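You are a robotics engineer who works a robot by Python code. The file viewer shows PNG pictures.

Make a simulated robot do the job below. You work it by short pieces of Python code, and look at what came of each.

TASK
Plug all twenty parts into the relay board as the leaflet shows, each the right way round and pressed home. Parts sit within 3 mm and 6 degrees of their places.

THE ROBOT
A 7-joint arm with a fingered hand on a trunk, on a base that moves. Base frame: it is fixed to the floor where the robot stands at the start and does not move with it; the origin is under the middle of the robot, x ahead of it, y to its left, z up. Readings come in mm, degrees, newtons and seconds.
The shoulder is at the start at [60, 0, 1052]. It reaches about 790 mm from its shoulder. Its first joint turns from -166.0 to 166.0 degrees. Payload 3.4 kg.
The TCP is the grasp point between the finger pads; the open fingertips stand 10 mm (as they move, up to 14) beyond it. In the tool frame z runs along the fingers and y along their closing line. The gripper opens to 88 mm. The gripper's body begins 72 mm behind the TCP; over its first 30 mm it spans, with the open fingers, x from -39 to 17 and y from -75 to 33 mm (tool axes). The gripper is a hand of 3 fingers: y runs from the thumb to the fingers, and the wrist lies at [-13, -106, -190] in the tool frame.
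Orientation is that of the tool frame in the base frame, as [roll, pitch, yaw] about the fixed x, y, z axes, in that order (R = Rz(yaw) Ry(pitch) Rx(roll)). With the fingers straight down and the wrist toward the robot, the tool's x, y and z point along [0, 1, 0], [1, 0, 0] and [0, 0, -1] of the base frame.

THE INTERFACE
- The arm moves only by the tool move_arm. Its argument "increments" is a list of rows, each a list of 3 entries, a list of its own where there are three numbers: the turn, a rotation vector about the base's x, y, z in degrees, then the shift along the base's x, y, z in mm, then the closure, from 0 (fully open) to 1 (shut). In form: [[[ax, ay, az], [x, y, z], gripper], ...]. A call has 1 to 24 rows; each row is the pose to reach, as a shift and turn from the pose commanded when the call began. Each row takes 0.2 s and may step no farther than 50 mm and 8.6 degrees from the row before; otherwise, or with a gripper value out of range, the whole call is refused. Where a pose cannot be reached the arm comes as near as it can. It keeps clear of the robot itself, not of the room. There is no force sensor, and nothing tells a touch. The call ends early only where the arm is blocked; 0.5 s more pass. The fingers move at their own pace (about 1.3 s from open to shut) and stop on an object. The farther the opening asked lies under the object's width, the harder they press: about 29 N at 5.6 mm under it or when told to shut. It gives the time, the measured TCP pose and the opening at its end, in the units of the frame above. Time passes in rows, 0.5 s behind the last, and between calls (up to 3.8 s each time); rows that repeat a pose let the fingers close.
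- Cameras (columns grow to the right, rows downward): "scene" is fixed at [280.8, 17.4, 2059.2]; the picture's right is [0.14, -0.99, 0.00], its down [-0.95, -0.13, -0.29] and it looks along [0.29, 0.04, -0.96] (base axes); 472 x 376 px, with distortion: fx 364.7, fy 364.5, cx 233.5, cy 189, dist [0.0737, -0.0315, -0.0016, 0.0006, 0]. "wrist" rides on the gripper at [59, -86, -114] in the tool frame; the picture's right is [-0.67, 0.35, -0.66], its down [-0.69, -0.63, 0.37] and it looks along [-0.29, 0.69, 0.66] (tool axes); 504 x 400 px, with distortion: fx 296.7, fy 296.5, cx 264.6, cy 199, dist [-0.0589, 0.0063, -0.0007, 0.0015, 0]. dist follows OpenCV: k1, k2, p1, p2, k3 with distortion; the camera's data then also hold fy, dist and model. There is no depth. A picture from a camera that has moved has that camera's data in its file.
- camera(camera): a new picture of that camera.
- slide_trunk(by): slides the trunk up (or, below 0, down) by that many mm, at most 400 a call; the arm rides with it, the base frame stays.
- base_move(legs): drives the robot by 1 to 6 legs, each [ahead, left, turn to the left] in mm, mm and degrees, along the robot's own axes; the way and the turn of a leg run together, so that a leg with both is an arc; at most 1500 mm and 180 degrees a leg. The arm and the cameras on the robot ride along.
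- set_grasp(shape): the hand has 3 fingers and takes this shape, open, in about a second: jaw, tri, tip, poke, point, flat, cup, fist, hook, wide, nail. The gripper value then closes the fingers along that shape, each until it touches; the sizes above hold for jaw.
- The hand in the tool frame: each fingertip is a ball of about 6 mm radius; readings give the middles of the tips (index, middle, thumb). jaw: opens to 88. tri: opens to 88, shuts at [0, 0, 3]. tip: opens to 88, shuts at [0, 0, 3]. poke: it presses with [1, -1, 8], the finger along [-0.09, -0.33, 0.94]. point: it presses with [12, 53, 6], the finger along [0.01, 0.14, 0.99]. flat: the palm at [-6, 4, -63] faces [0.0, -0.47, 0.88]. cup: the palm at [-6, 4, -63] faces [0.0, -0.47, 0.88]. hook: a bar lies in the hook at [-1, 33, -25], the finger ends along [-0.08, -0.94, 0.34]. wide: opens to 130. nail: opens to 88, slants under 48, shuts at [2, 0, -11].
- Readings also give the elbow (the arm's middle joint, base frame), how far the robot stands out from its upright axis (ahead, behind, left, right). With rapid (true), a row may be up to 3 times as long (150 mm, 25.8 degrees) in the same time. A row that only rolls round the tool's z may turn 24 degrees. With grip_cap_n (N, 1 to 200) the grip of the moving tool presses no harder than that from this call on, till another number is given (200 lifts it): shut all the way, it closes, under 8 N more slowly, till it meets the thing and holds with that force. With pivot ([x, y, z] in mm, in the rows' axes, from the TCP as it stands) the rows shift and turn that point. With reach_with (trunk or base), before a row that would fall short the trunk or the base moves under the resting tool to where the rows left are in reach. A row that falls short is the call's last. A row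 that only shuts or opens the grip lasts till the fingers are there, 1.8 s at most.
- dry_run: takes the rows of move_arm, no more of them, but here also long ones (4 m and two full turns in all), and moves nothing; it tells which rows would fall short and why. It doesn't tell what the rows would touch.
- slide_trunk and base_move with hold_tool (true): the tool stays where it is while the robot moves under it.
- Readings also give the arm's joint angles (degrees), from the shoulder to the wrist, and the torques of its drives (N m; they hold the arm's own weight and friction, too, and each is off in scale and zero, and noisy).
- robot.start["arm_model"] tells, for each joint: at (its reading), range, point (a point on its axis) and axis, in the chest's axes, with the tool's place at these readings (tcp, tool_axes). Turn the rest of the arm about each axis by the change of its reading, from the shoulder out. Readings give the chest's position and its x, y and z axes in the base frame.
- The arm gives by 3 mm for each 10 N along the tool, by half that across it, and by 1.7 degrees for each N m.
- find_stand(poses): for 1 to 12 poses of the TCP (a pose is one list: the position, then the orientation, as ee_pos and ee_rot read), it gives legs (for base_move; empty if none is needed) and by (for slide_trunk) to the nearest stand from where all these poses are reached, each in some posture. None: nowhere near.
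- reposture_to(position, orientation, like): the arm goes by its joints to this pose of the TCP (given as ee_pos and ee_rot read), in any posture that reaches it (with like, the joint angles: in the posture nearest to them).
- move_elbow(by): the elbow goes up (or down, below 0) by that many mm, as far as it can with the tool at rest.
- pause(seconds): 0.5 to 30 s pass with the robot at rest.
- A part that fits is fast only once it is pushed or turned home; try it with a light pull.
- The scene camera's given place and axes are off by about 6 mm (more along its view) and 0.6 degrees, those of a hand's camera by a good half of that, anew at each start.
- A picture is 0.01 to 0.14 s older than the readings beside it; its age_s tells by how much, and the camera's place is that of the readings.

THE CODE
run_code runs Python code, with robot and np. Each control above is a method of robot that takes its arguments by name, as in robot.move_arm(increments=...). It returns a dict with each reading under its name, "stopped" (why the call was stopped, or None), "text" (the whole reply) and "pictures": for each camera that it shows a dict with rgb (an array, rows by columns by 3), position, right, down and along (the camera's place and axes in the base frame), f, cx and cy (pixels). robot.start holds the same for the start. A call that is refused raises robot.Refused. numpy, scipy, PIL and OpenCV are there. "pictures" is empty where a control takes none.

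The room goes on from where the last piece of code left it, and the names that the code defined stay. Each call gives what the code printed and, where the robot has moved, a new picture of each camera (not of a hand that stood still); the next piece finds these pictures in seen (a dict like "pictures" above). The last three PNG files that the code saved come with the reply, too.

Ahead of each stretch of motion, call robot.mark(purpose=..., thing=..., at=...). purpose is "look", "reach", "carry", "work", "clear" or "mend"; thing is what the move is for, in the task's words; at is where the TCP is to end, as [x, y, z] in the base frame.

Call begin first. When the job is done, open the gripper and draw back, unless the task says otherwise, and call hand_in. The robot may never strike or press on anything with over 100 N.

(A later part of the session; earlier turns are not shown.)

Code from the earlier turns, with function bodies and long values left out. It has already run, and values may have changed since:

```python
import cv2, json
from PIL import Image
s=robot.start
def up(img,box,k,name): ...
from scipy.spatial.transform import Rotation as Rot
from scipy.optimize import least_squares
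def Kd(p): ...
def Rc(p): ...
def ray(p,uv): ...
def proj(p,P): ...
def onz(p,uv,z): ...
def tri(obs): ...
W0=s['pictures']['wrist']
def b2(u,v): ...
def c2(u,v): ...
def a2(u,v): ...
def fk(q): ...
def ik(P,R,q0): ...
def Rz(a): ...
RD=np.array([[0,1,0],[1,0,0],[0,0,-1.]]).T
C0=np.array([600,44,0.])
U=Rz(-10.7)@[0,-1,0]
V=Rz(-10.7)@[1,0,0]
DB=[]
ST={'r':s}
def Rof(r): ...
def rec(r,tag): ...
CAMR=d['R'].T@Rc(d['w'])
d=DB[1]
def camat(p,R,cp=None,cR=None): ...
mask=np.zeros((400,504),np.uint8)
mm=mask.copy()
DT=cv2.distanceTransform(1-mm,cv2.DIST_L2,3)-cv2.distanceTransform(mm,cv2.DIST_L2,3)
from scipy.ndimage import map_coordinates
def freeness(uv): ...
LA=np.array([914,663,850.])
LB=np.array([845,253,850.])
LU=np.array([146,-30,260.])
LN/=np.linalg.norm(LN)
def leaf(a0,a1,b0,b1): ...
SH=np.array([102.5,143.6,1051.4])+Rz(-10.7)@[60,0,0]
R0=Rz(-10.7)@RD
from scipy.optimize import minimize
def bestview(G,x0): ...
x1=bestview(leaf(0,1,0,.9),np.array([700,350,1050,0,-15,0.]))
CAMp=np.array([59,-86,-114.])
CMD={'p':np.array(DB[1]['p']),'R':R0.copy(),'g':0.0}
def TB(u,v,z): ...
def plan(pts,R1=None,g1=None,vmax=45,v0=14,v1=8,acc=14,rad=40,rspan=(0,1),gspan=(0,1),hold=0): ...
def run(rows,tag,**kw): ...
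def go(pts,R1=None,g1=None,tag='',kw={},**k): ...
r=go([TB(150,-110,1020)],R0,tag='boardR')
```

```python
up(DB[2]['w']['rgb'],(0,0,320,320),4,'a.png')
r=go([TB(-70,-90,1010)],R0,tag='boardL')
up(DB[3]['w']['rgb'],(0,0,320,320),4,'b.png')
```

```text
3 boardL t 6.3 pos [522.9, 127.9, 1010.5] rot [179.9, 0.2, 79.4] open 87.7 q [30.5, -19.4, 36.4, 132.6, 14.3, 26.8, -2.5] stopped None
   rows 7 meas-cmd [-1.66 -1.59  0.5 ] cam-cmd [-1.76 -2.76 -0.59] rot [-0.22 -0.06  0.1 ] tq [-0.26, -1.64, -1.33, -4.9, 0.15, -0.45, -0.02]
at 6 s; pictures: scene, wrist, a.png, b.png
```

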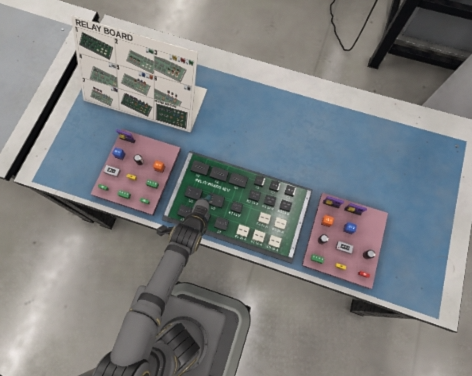

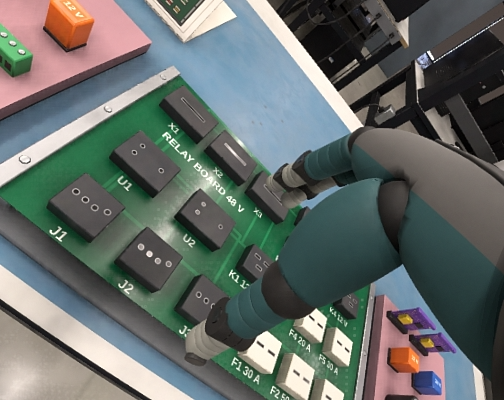

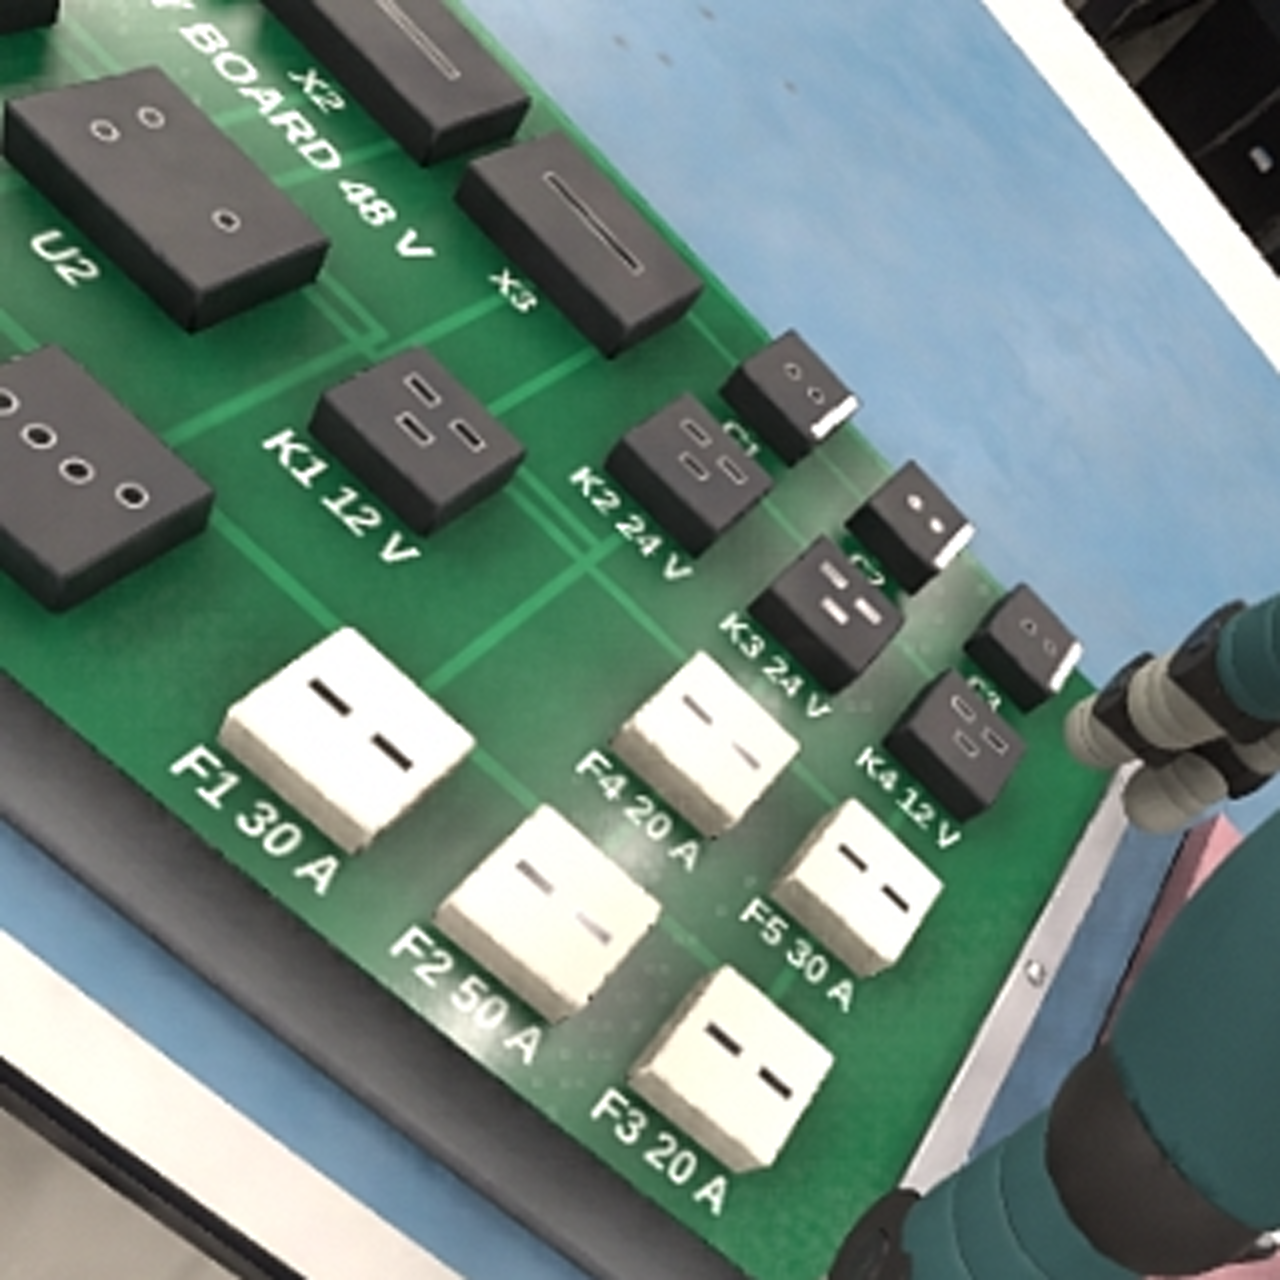

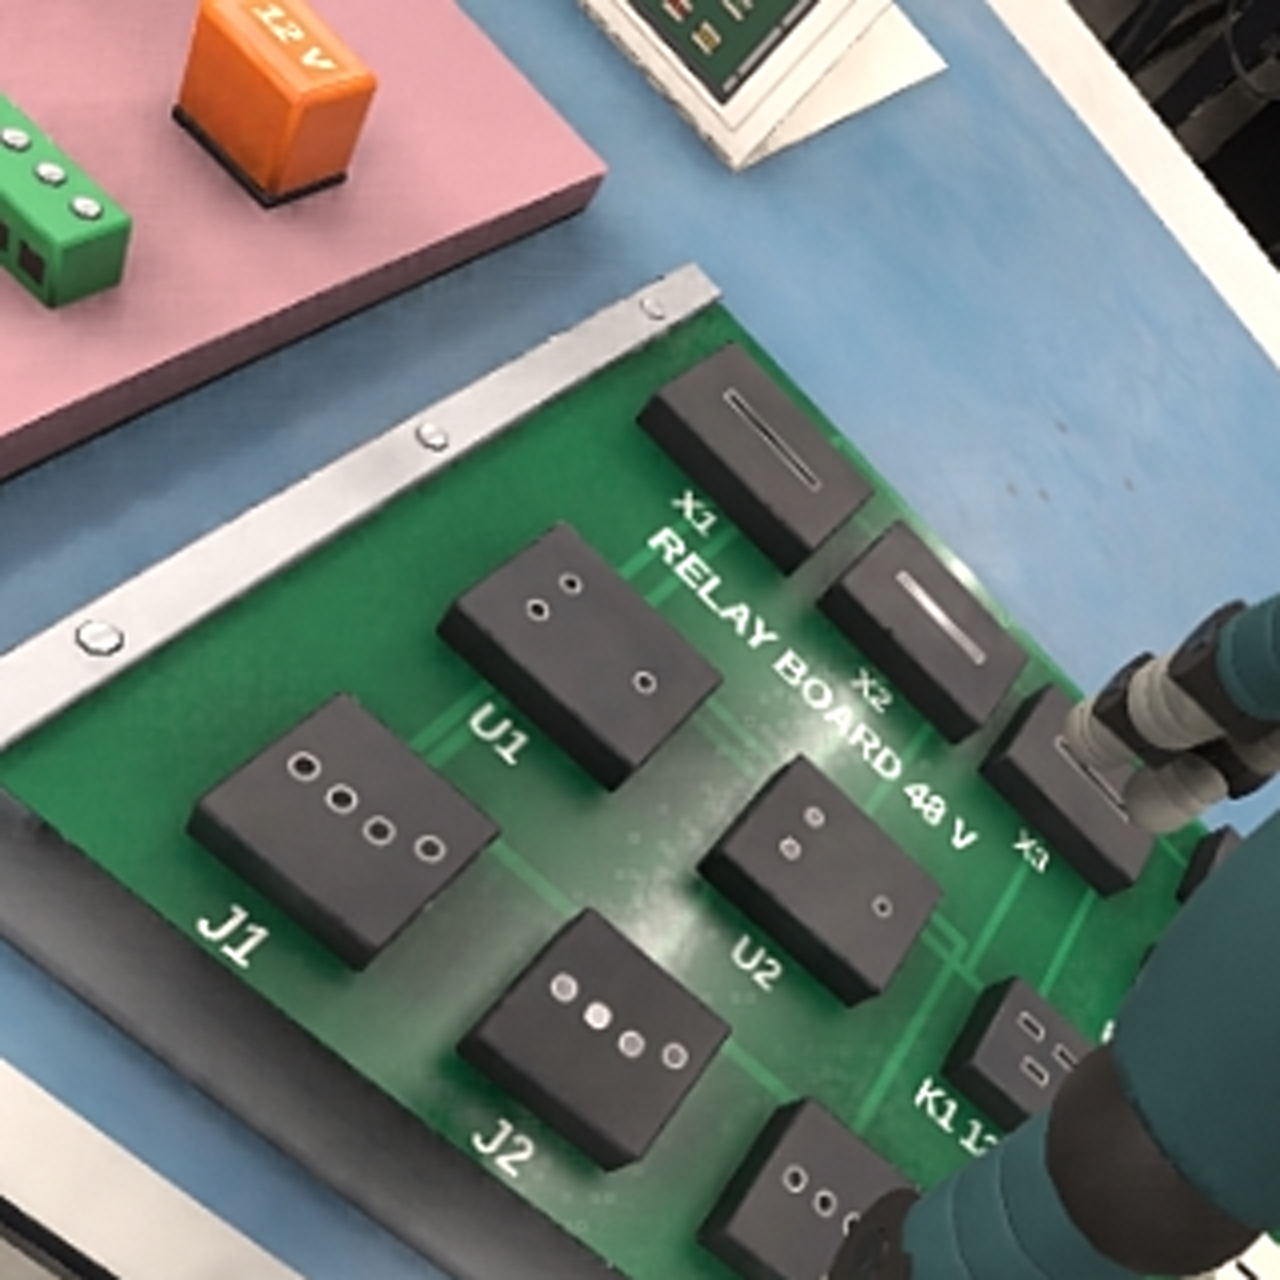

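```python
xx=np.array([690,300,1030,27,-22,-5.])
RL=Rot.from_rotvec(xx[3:],degrees=True).as_matrix()@R0
robot.mark(purpose='look',thing='leaflet',at=[float(a) for a in xx[:3]])
rows=plan([xx[:3]],RL);print(robot.dry_run(increments=rows)['text'])
r=run(rows,'leaf1')
def rect(p,O,A,B,ar,br,k,interp=cv2.INTER_CUBIC):
    a=np.arange(ar[0],ar[1],1/k);b=np.arange(br[1],br[0],-1/k)
    aa,bb=np.meshgrid(a,b);P=O+aa[...,None]*A+bb[...,None]*B
    Pc=(P-p['position'])@Rc(p);x=Pc[...,0]/Pc[...,2];y=Pc[...,1]/Pc[...,2];r2=x*x+y*y
    k1,k2,p1,p2,k3=p['dist'];f=1+k1*r2+k2*r2*r2
    u=p['f']*(x*f+2*p1*x*y+p2*(r2+2*x*x))+p['cx'];v=p['fy']*(y*f+p1*(r2+2*y*y)+2*p2*x*y)+p['cy']
    return cv2.remap(p['rgb'],u.astype('f4'),v.astype('f4'),interp)
LX=(LB-LA)/np.linalg.norm(LB-LA);LY=LU/np.linalg.norm(LU)
Image.fromarray(rect(DB[-1]['w'],LA,LX,LY,(-20,440),(-20,310),3.2)).save('a.png')
```

```text
every row is in reach
fingertips at the last pose, as now bent (base frame): [[736.0, 288.0, 1043.0], [735.0, 276.0, 1035.0], [645.0, 316.0, 1016.0]]
4 leaf1 t 8.9 pos [689.9, 299.4, 1027.9] rot [163.2, -30.8, 78.9] open 87.9 q [12.7, 19.5, 45.9, 109.3, -106.0, 17.5, 136.7] stopped None
   rows 8 meas-cmd [-0.1 -0.6 -2.1] cam-cmd [-0.21 -0.91 -3.02] rot [-0.09  0.1   0.11] tq [0.56, -7.06, 1.78, -4.59, -0.16, 0.19, 0.01]
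at 9 s; pictures: scene, wrist, a.png
```

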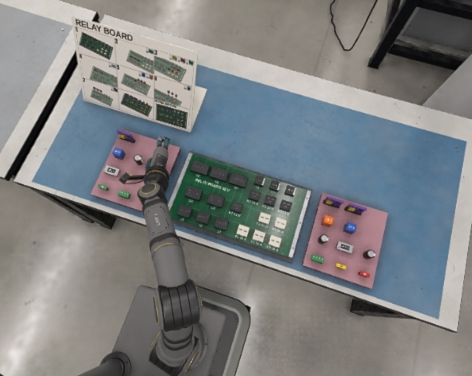

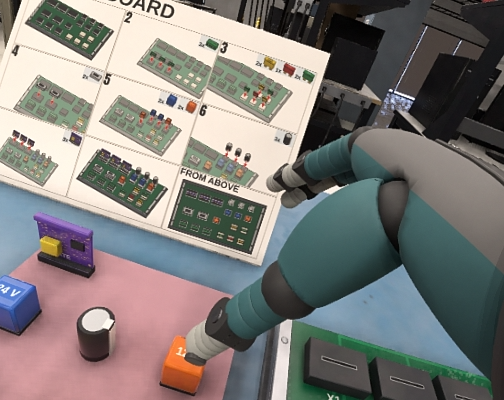

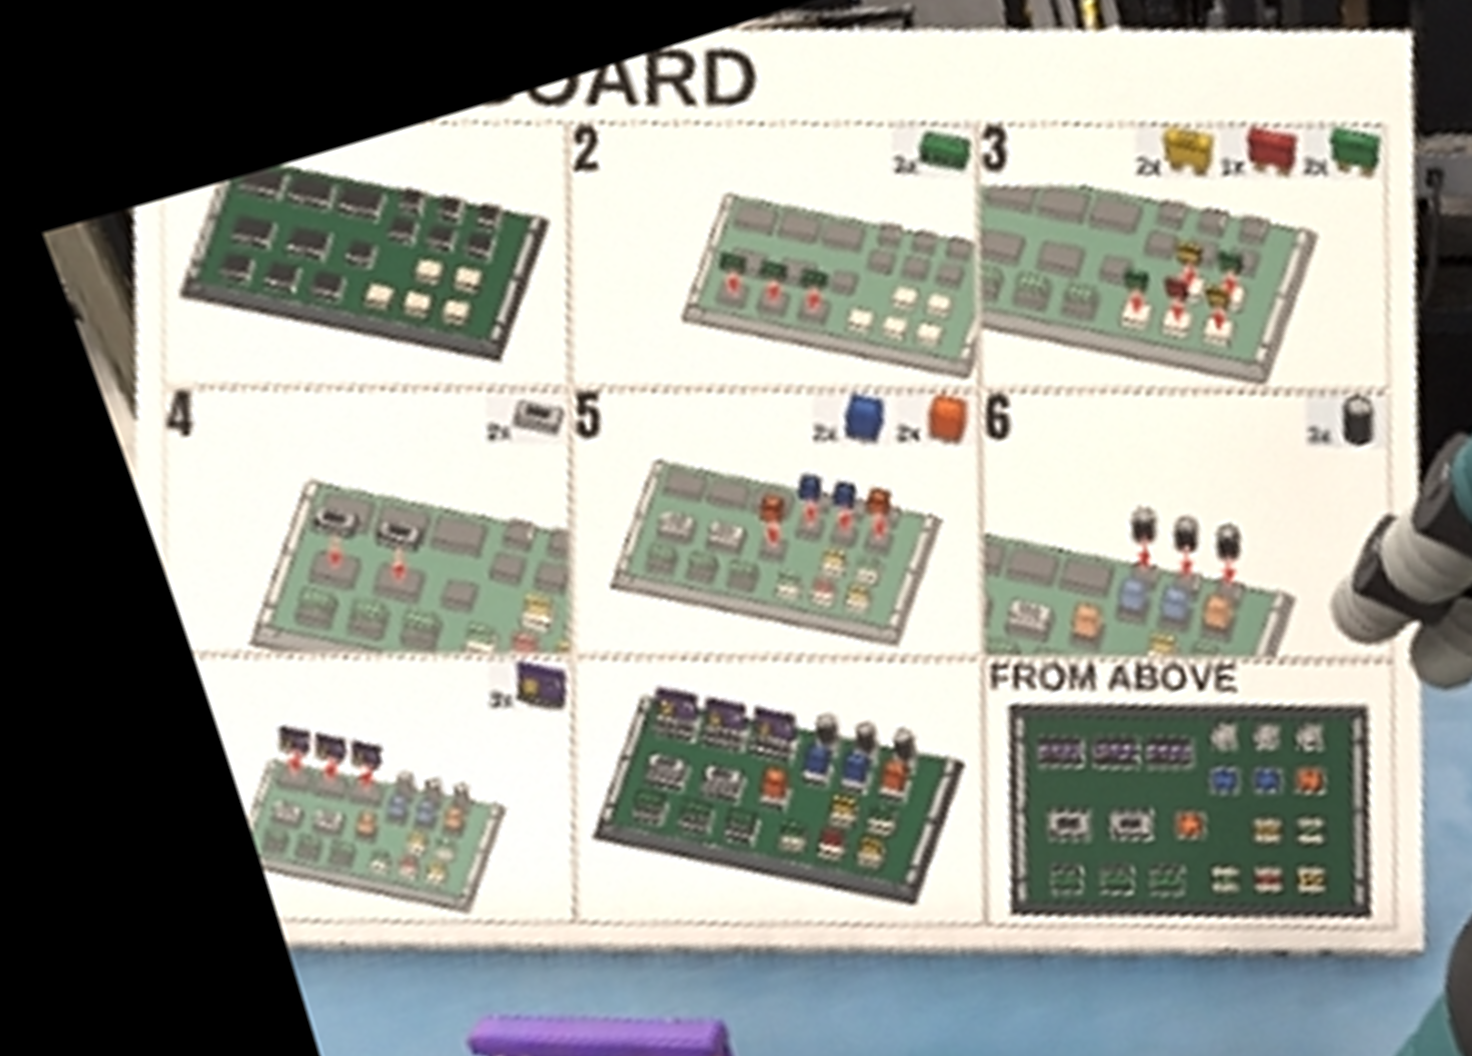

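```python
ims=[robot.camera(camera='wrist')['pictures']['wrist'] for i in range(6)]
print([np.abs(ims[0]['rgb'].astype(int)-x['rgb']).mean() for x in ims],[x['position'] for x in ims])
p=dict(ims[0]);p['rgb']=np.mean([x['rgb'] for x in ims],0).astype('u1')
Image.fromarray(rect(p,LA,LX,LY,(155,420),(20,110),6,cv2.INTER_LANCZOS4)).save('a.png')
Image.fromarray(rect(p,LA,LX,LY,(30,300),(100,275),5.5,cv2.INTER_LANCZOS4)).save('b.png')
up(p['rgb'],(0,190,230,400),5,'c.png')
```

```text
[np.float64(0.0), np.float64(6.408134920634921), np.float64(2.708176256613757), np.float64(7.093913690476191), np.float64(9.930967261904762), np.float64(4.9127347883597885)] [array([ 578.3,  329.3, 1129.6]), array([ 578.3,  329.3, 1129.6]), array([ 578.3,  329.3, 1129.6]), array([ 578.3,  329.3, 1129.6]), array([ 578.3,  329.3, 1129.6]), array([ 578.3,  329.3, 1129.6])]
at 9 s; pictures: a.png, b.png, c.png
```

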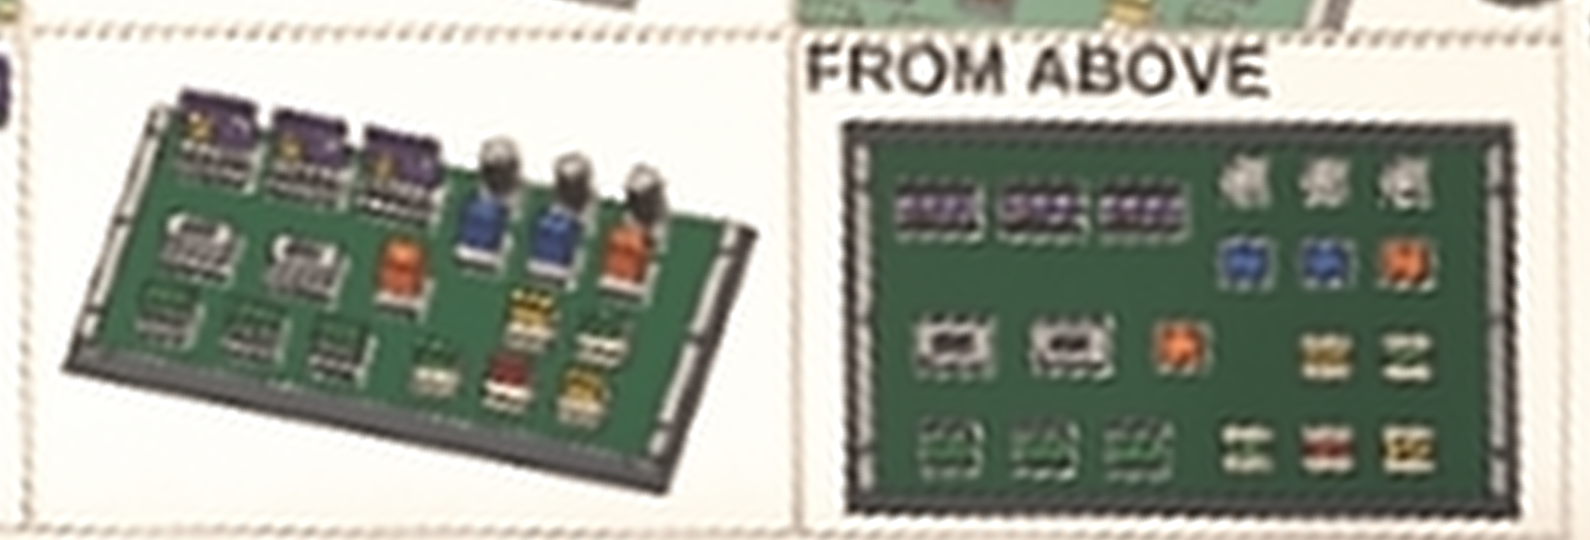

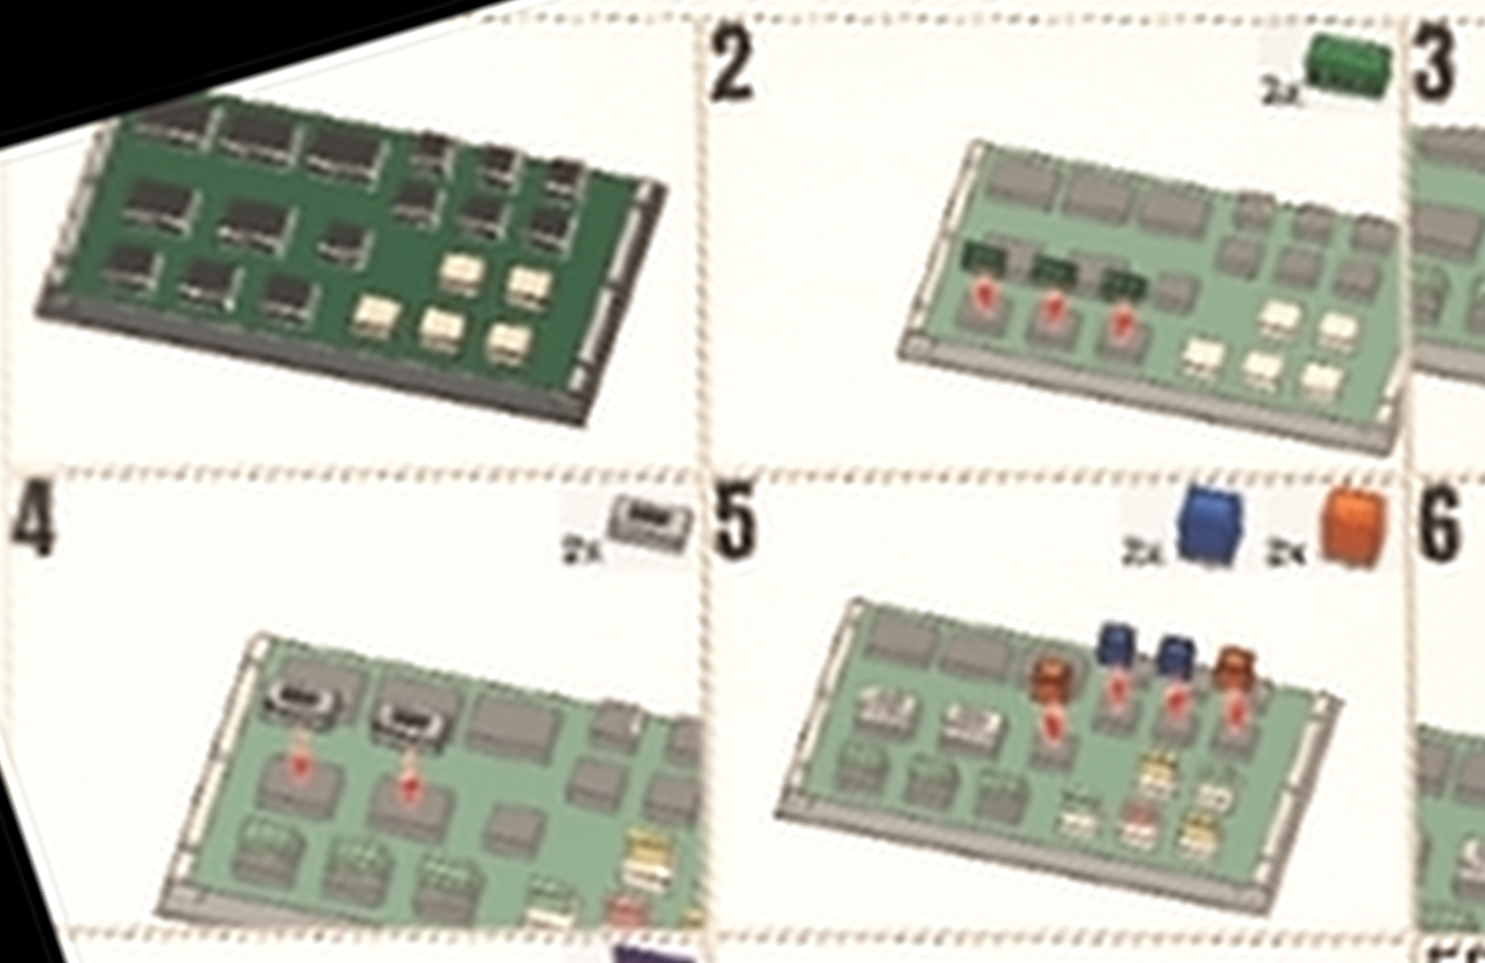

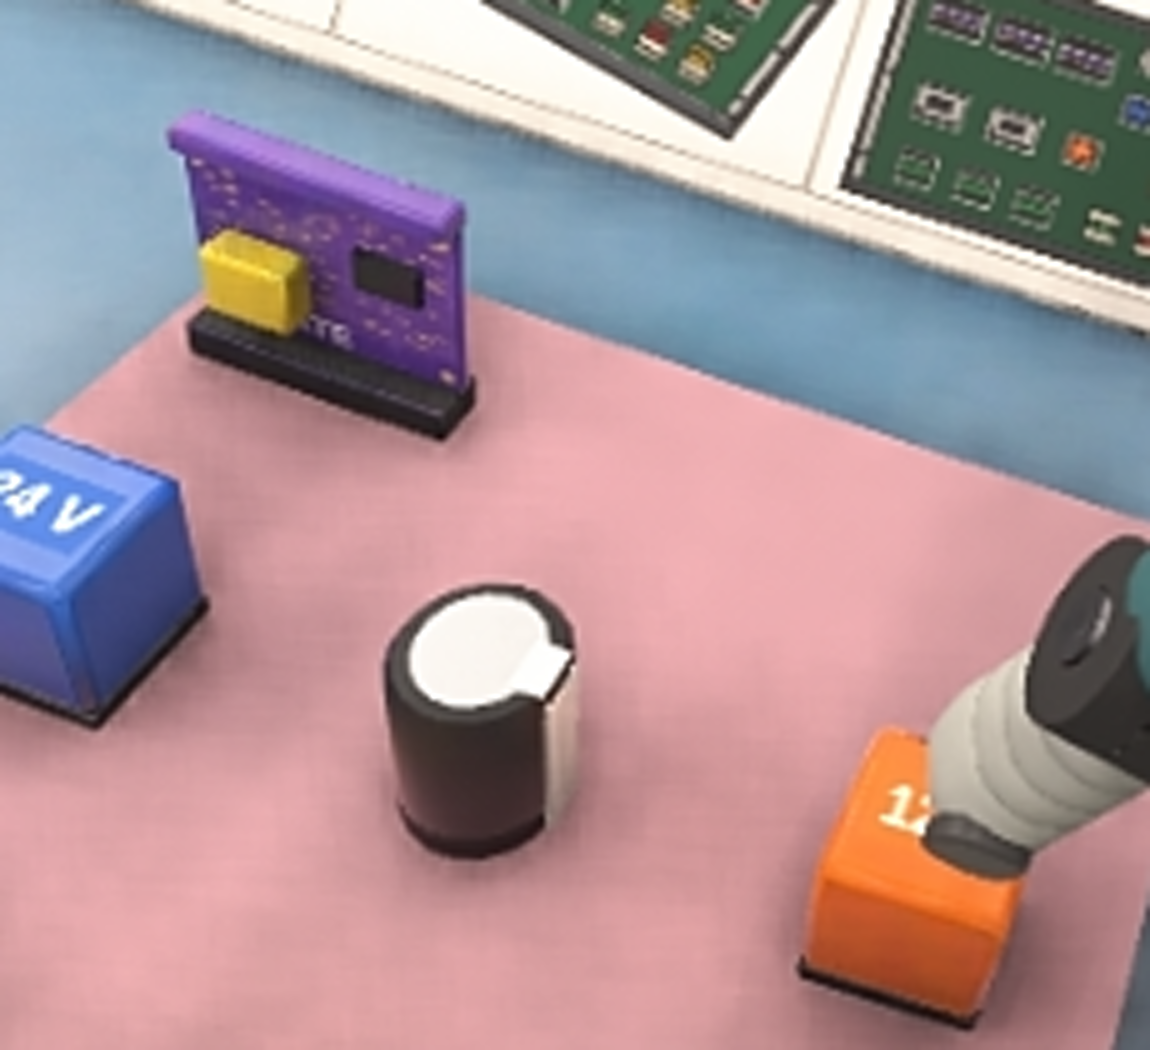

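```python
up(DB[1]['w']['rgb'],(0,0,280,230),5,'a.png')
up(DB[0]['w']['rgb'],(0,0,280,170),5,'b.png')
up(DB[3]['w']['rgb'],(200,270,480,400),5,'c.png')
```

```text
at 9 s; pictures: a.png, b.png, c.png
```

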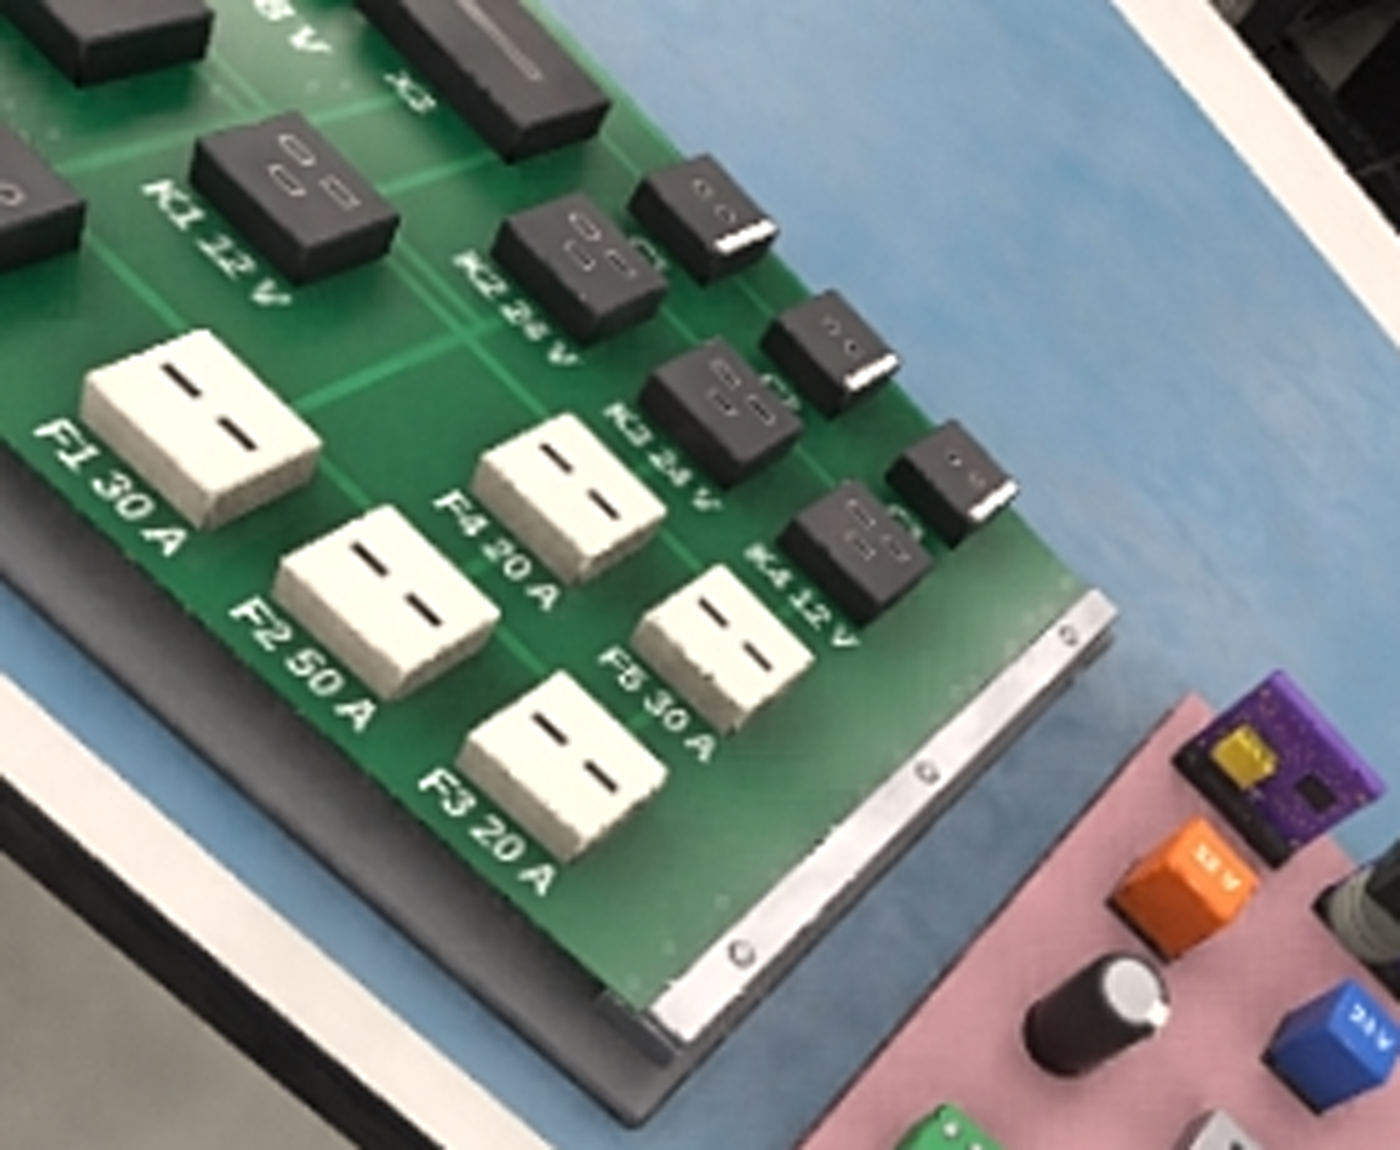

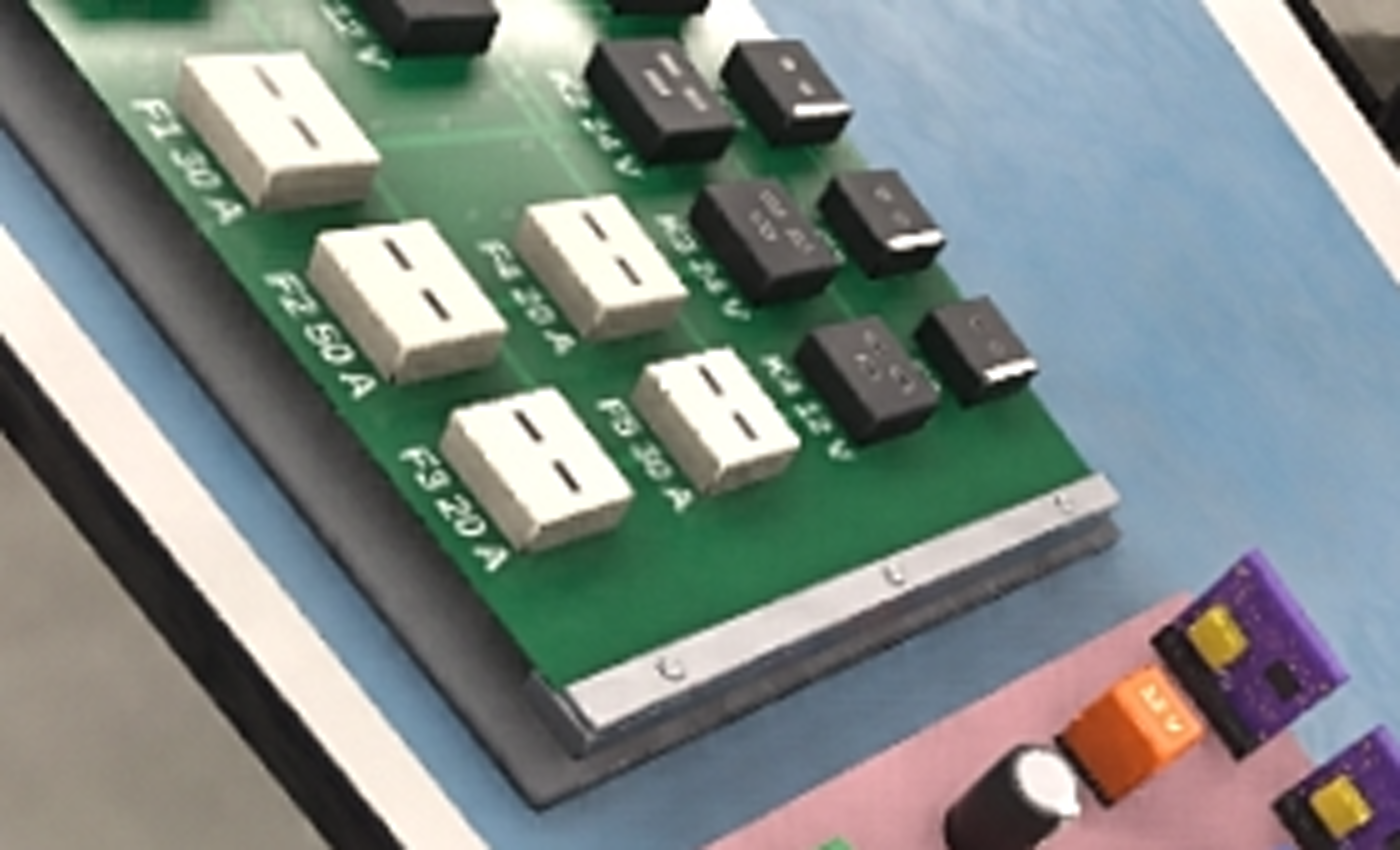

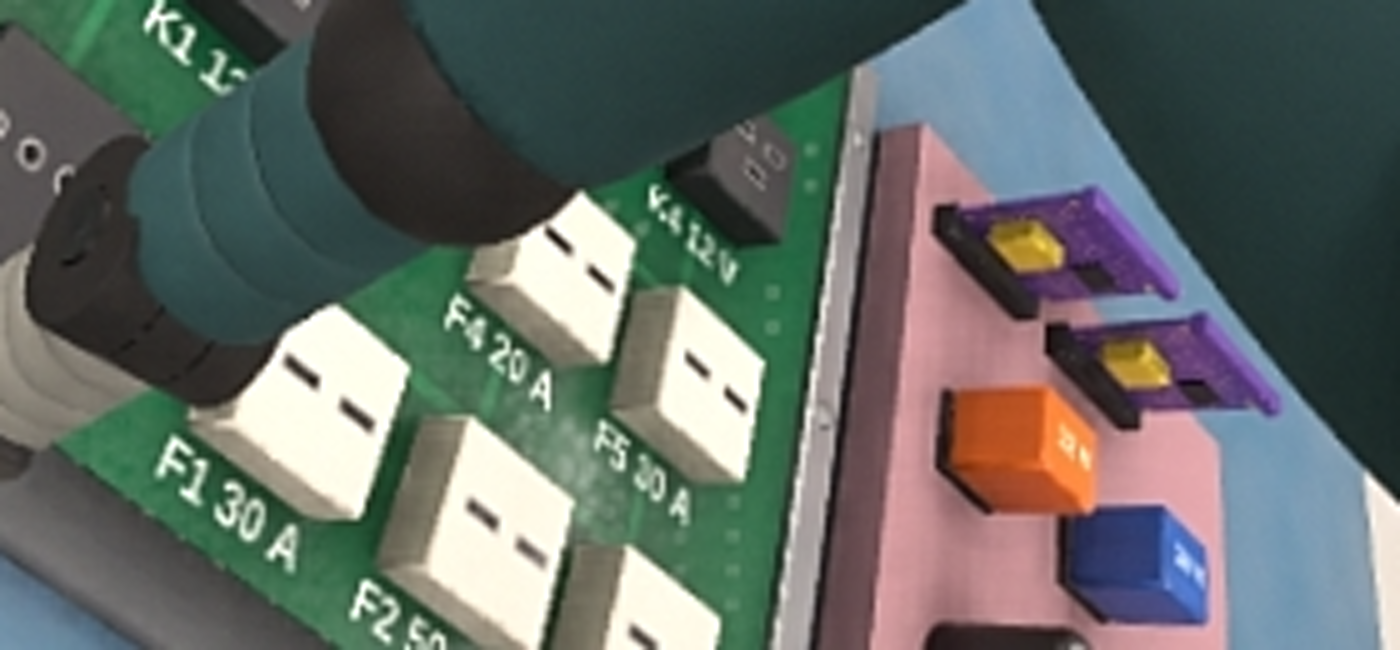

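```python
OBS={}
def addobs(i,k,off,dct):
    for n,(u,v) in dct.items(): OBS[(i,n)]=np.array([off[0]+(u+.5)/k-.5,off[1]+(v+.5)/k-.5])
addobs(2,4,(0,0),dict(U2a=(151,117),U2b=(104,130),U2c=(226,219),J3b=(38,436),J3c=(77,469),J3d=(132,495),K1a=(422,388),K1b=(467,435),K1c=(414,429),F1a=(329,696),F1b=(392,751),F2a=(535,877),F2b=(594,928),F3a=(723,1039),F3b=(775,1082),F4a=(696,710),F4b=(746,754),F5a=(852,858),F5b=(895,898),K2a=(695,432),K2b=(732,470),K2c=(693,466),K3a=(833,574),K3b=(868,609),K3c=(835,611),K4a=(962,707),K4b=(994,738),K4c=(965,742),C1a=(793,371),C1b=(815,394),C2a=(914,501),C2b=(936,524),C3a=(1028,626),C3b=(1049,647),X3a=(550,175),X3b=(638,270),X2b=(455,75),sR2=(1036,972)))
addobs(3,4,(0,0),dict(J1a=(303,766),J1b=(341,798),J1c=(379,830),J1d=(429,847),J2a=(563,987),J2b=(597,1015),J2c=(631,1044),J2d=(675,1055),J3a=(795,1179),J3b=(824,1202),U1a=(570,582),U1b=(538,609),U1c=(645,681),U2a=(814,816),U2b=(790,848),U2c=(882,906),K1a=(1031,1025),K1c=(1034,1071),X1a=(728,395),X1b=(815,485),X2a=(902,575),X2b=(980,660),sL1=(100,636),sL2=(431,436),sL3=(652,306)))
addobs(3,5,(200,270),dict(F1a=(302,371),F1b=(357,414),F2a=(483,515),F2b=(530,550),F4a=(558,240),F4b=(601,278),F5a=(697,365),F5b=(735,400),K4b=(774,157),K4c=(755,173),sR2=(825,417),sR3=(858,138)))
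addobs(1,5,(0,0),dict(K1a=(296,149),K1b=(340,193),K1c=(286,180),F1a=(181,381),F1b=(237,433),F2a=(369,559),F2b=(422,609),F3a=(549,729),F3b=(600,776),F4a=(555,458),F4b=(603,504),F5a=(713,612),F5b=(758,656),K2a=(584,224),K2b=(620,263),K2c=(579,256),K3a=(725,373),K3b=(761,410),K3c=(722,403),K4a=(860,513),K4b=(893,548),K4c=(859,545),C1a=(702,188),C1b=(724,212),C2a=(830,323),C2b=(852,346),C3a=(953,457),C3b=(976,477),X3b=(538,76),sR1=(741,952),sR2=(927,771),sR3=(1068,634)))
addobs(0,5,(0,0),dict(F1a=(268,82),F1b=(303,131),F2a=(397,254),F2b=(434,304),F3a=(528,426),F3b=(566,476),F4a=(594,225),F4b=(628,271),F5a=(711,379),F5b=(745,426),K2a=(668,63),K2b=(693,100),K2c=(656,82),K3a=(772,203),K3b=(800,242),K3c=(762,226),K4a=(873,341),K4b=(900,379),K4c=(866,366),C1a=(788,65),C1b=(805,88),C2a=(883,193),C2b=(900,217),C3a=(977,322),C3b=(995,348),sR1=(670,666),sR2=(894,573),sR3=(1063,501)))
# nominal mount rotation: mean over readings
CAMR=Rot.from_matrix([d['R'].T@Rc(d['w']) for d in DB]).mean().as_matrix()
for d in DB:
    print(d['R'].T@(d['w']['position']-d['p']),Rot.from_matrix(d['R'].T@Rc(d['w'])@CAMR.T).as_rotvec(degrees=True))
def prior(i):
    d=DB[i];Rw=Rc(d['w'])@CAMR.T;pw=d['w']['position']-Rw@CAMp
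    return (d['p']+pw)/2,Rot.from_matrix([d['R'],Rw]).mean().as_matrix()
def fproj(pc,Rm,P):
    Q=(P-pc)@Rm;x=Q[...,0]/Q[...,2];y=Q[...,1]/Q[...,2];r2=x*x+y*y
    k1,k2,p1,p2,k3=W0['dist'];f=1+k1*r2+k2*r2*r2
    return np.stack([W0['f']*(x*f+2*p1*x*y+p2*(r2+2*x*x))+W0['cx'],W0['fy']*(y*f+p1*(r2+2*y*y)+2*p2*x*y)+W0['cy']],-1)
def ex(r): return Rot.from_rotvec(r,degrees=True).as_matrix()
HE=np.zeros(6);POSE={};PT={}
def mount(h=None):
    h=HE if h is None else h
    return CAMp+h[:3],ex(h[3:])@CAMR
def cam(i):
    i=i%len(DB)
    p,R=POSE.get(i) or prior(i);c=camat(p,R,*mount());c['rgb']=DB[i]['w']['rgb'];return c
def zg(n): return 'top' if n[0] in 'JUKFCX' else (n[0] if n[0]=='s' else n)
def BA(verbose=True,sig=.3):
    global HE,ZZ,BAres
    ims=sorted({i for i,n in OBS});ns=sorted({n for i,n in OBS});gs=sorted({zg(n) for n in ns})
    for n in ns:
        if n not in PT:
            i=[i for i,m in OBS if m==n][0];PT[n]=onz(cam(i),OBS[(i,n)],883)[0]
    pr={i:prior(i) for i in ims};gi=np.array([gs.index(zg(n)) for n in ns])
    z0=np.array([np.mean([PT[n][2] for n in ns if zg(n)==g]) for g in gs])
    x0=np.r_[HE,np.zeros(6*len(ims)),np.array([PT[n][:2] for n in ns]).ravel(),z0]
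    L={i:(np.array([ns.index(n) for j,n in OBS if j==i]),np.array([OBS[(j,n)] for j,n in OBS if j==i])) for i in ims}
    a=6+6*len(ims);b=a+2*len(ns)
    def f(x):
        cp,cR=mount(x[:6]);P=np.c_[x[a:b].reshape(-1,2),x[b:][gi]];out=[x[:3]/3,x[3:6]/.35,(x[b:]-z0)/100]
        for k,i in enumerate(ims):
            e=x[6+6*k:12+6*k];p=pr[i][0]+e[:3];R=ex(e[3:])@pr[i][1]
            out+=[e[:3]/.55,e[3:]/.08,((fproj(p+R@cp,R@cR,P[L[i][0]])-L[i][1])/sig).ravel()]
        return np.concatenate(out)
    r=least_squares(f,x0,loss='soft_l1',f_scale=2);x=r.x;HE=x[:6];BAres=r
    for j,n in enumerate(ns): PT[n]=np.r_[x[a+2*j:a+2*j+2],x[b+gi[j]]]
    ZZ=dict(zip(gs,x[b:]))
    sd=np.sqrt(np.diag(np.linalg.pinv(r.jac.T@r.jac)))
    for k,i in enumerate(ims):
        e=x[6+6*k:12+6*k];POSE[i]=(pr[i][0]+e[:3],ex(e[3:])@pr[i][1])
        res=proj(cam(i),[PT[ns[j]] for j in L[i][0]])-L[i][1]
        if verbose: print(i,e,'rms',res.std().round(2),[(ns[j],q.round(1)) for j,q in zip(L[i][0],res) if np.abs(q).max()>.9])
    print('HE',HE,'sd',sd[:6],{k:round(v,1) for k,v in ZZ.items()})
BA()
def uvz(P): P=np.array(P);return np.stack([(P-C0)@U,(P-C0)@V,P[...,2]],-1)
for n in sorted(PT): print(n,uvz(PT[n]),end='; ')
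```

```text
[  57.2  -85.1 -111.9] [-0.01  0.04 -0.09]
[  59.6   -87.06 -113.66] [ 0.1  -0.02  0.15]
[  59.5   -87.04 -113.36] [-0.02  0.09  0.04]
[  57.77  -85.87 -112.95] [-0.03  0.12 -0.03]
[  58.82  -86.26 -113.09] [-0.04 -0.23 -0.06]
0 [ 0.22  0.08  0.39  0.03 -0.06 -0.  ] rms 0.15 []
1 [-0.28 -0.05 -0.49 -0.01  0.08  0.01] rms 0.14 []
2 [-0.12 -0.11 -0.01 -0.    0.02 -0.02] rms 0.15 []
3 [ 0.18  0.08  0.09  0.   -0.03  0.02] rms 0.09 []
HE [-1.14  0.6   0.01 -0.04  0.04 -0.17] sd [2.73 2.68 3.   0.11 0.08 0.12] {'s': np.float64(872.6), 'top': np.float64(884.7)}
C1a [ 50.09 114.06 884.68]; C1b [ 59.56 114.13 884.68]; C2a [104.3  114.18 884.68]; C2b [114.2  114.2  884.68]; C3a [159.45 113.28 884.68]; C3b [169.53 113.92 884.68]; F1a [ 46.61 -69.71 884.68]; F1b [ 62.56 -69.73 884.68]; F2a [101.5  -70.01 884.68]; F2b [117.51 -69.94 884.68]; F3a [156.4  -70.17 884.68]; F3b [172.39 -70.07 884.68]; F4a [101.42  -7.09 884.68]; F4b [117.78  -6.78 884.68]; F5a [156.44  -7.03 884.68]; F5b [172.67  -7.09 884.68]; J1a [-164.    -69.31  884.68]; J1b [-155.01  -69.22  884.68]; J1c [-145.88  -69.16  884.68]; J1d [-137.11  -65.14  884.68]; J2a [-99.   -69.49 884.68]; J2b [-89.99 -69.45 884.68]; J2c [-80.68 -69.58 884.68]; J2d [-71.73 -65.25 884.68]; J3a [-33.7  -69.69 884.68]; J3b [-24.89 -69.63 884.68]; J3c [-15.98 -69.35 884.68]; J3d [ -6.77 -65.6  884.68]; K1a [  2.42   5.52 884.68]; K1b [ 16.98   5.09 884.68]; K1c [  9.55  -4.81 884.68]; K2a [ 47.55  63.23 884.68]; K2b [ 61.77  62.85 884.68]; K2c [ 54.76  52.93 884.68]; K3a [102.42  62.99 884.68]; K3b [116.88  63.15 884.68]; K3c [109.88  52.74 884.68]; K4a [157.09  62.61 884.68]; K4b [171.32  62.63 884.68]; K4c [164.43  52.78 884.68]; U1a [-159.56    7.16  884.68]; U1b [-159.3    -4.78  884.68]; U1c [-131.39    1.27  884.68]; U2a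 [-79.25   6.72 884.68]; U2b [-79.2   -5.42 884.68]; U2c [-51.34   0.76 884.68]; X1a [-172.92   93.81  884.68]; X1b [-138.69   94.17  884.68]; X2a [-102.82   94.56  884.68]; X2b [-68.15  93.85 884.68]; X3a [-32.72  94.11 884.68]; X3b [  1.7   93.58 884.68]; sL1 [-207.54  -70.75  872.63]; sL2 [-207.61   19.13  872.63]; sL3 [-208.04  110.32  872.63]; sR1 [226.02 -72.48 872.63]; sR2 [226.28  17.5  872.63]; sR3 [225.64 107.82 872.63];
at 9 s; pictures: none, as the robot has not moved
```

```python
def crop(i,c,h,k):
    img=DB[i]['w']['rgb'];x0=int(round(c[0]))-h;y0=int(round(c[1]))-h
    big=cv2.copyMakeBorder(img,200,200,200,200,cv2.BORDER_CONSTANT)
    return cv2.resize(big[y0+200:y0+200+2*h,x0+200:x0+200+2*h],None,fx=k,fy=k,interpolation=cv2.INTER_CUBIC),(x0,y0)
T=[crop(0,(169,183),25,10),crop(1,(192,235),25,10),crop(2,(280,358),25,10)]
print([t[1] for t in T]);Image.fromarray(np.hstack([t[0] for t in T])).save('a.png')
up(DB[4]['w']['rgb'],(260,310,504,400),6,'b.png')
up(DB[3]['w']['rgb'],(0,0,200,120),7,'c.png')
```

```text
[(144, 158), (167, 210), (255, 333)]
at 9 s; pictures: a.png, b.png, c.png
```

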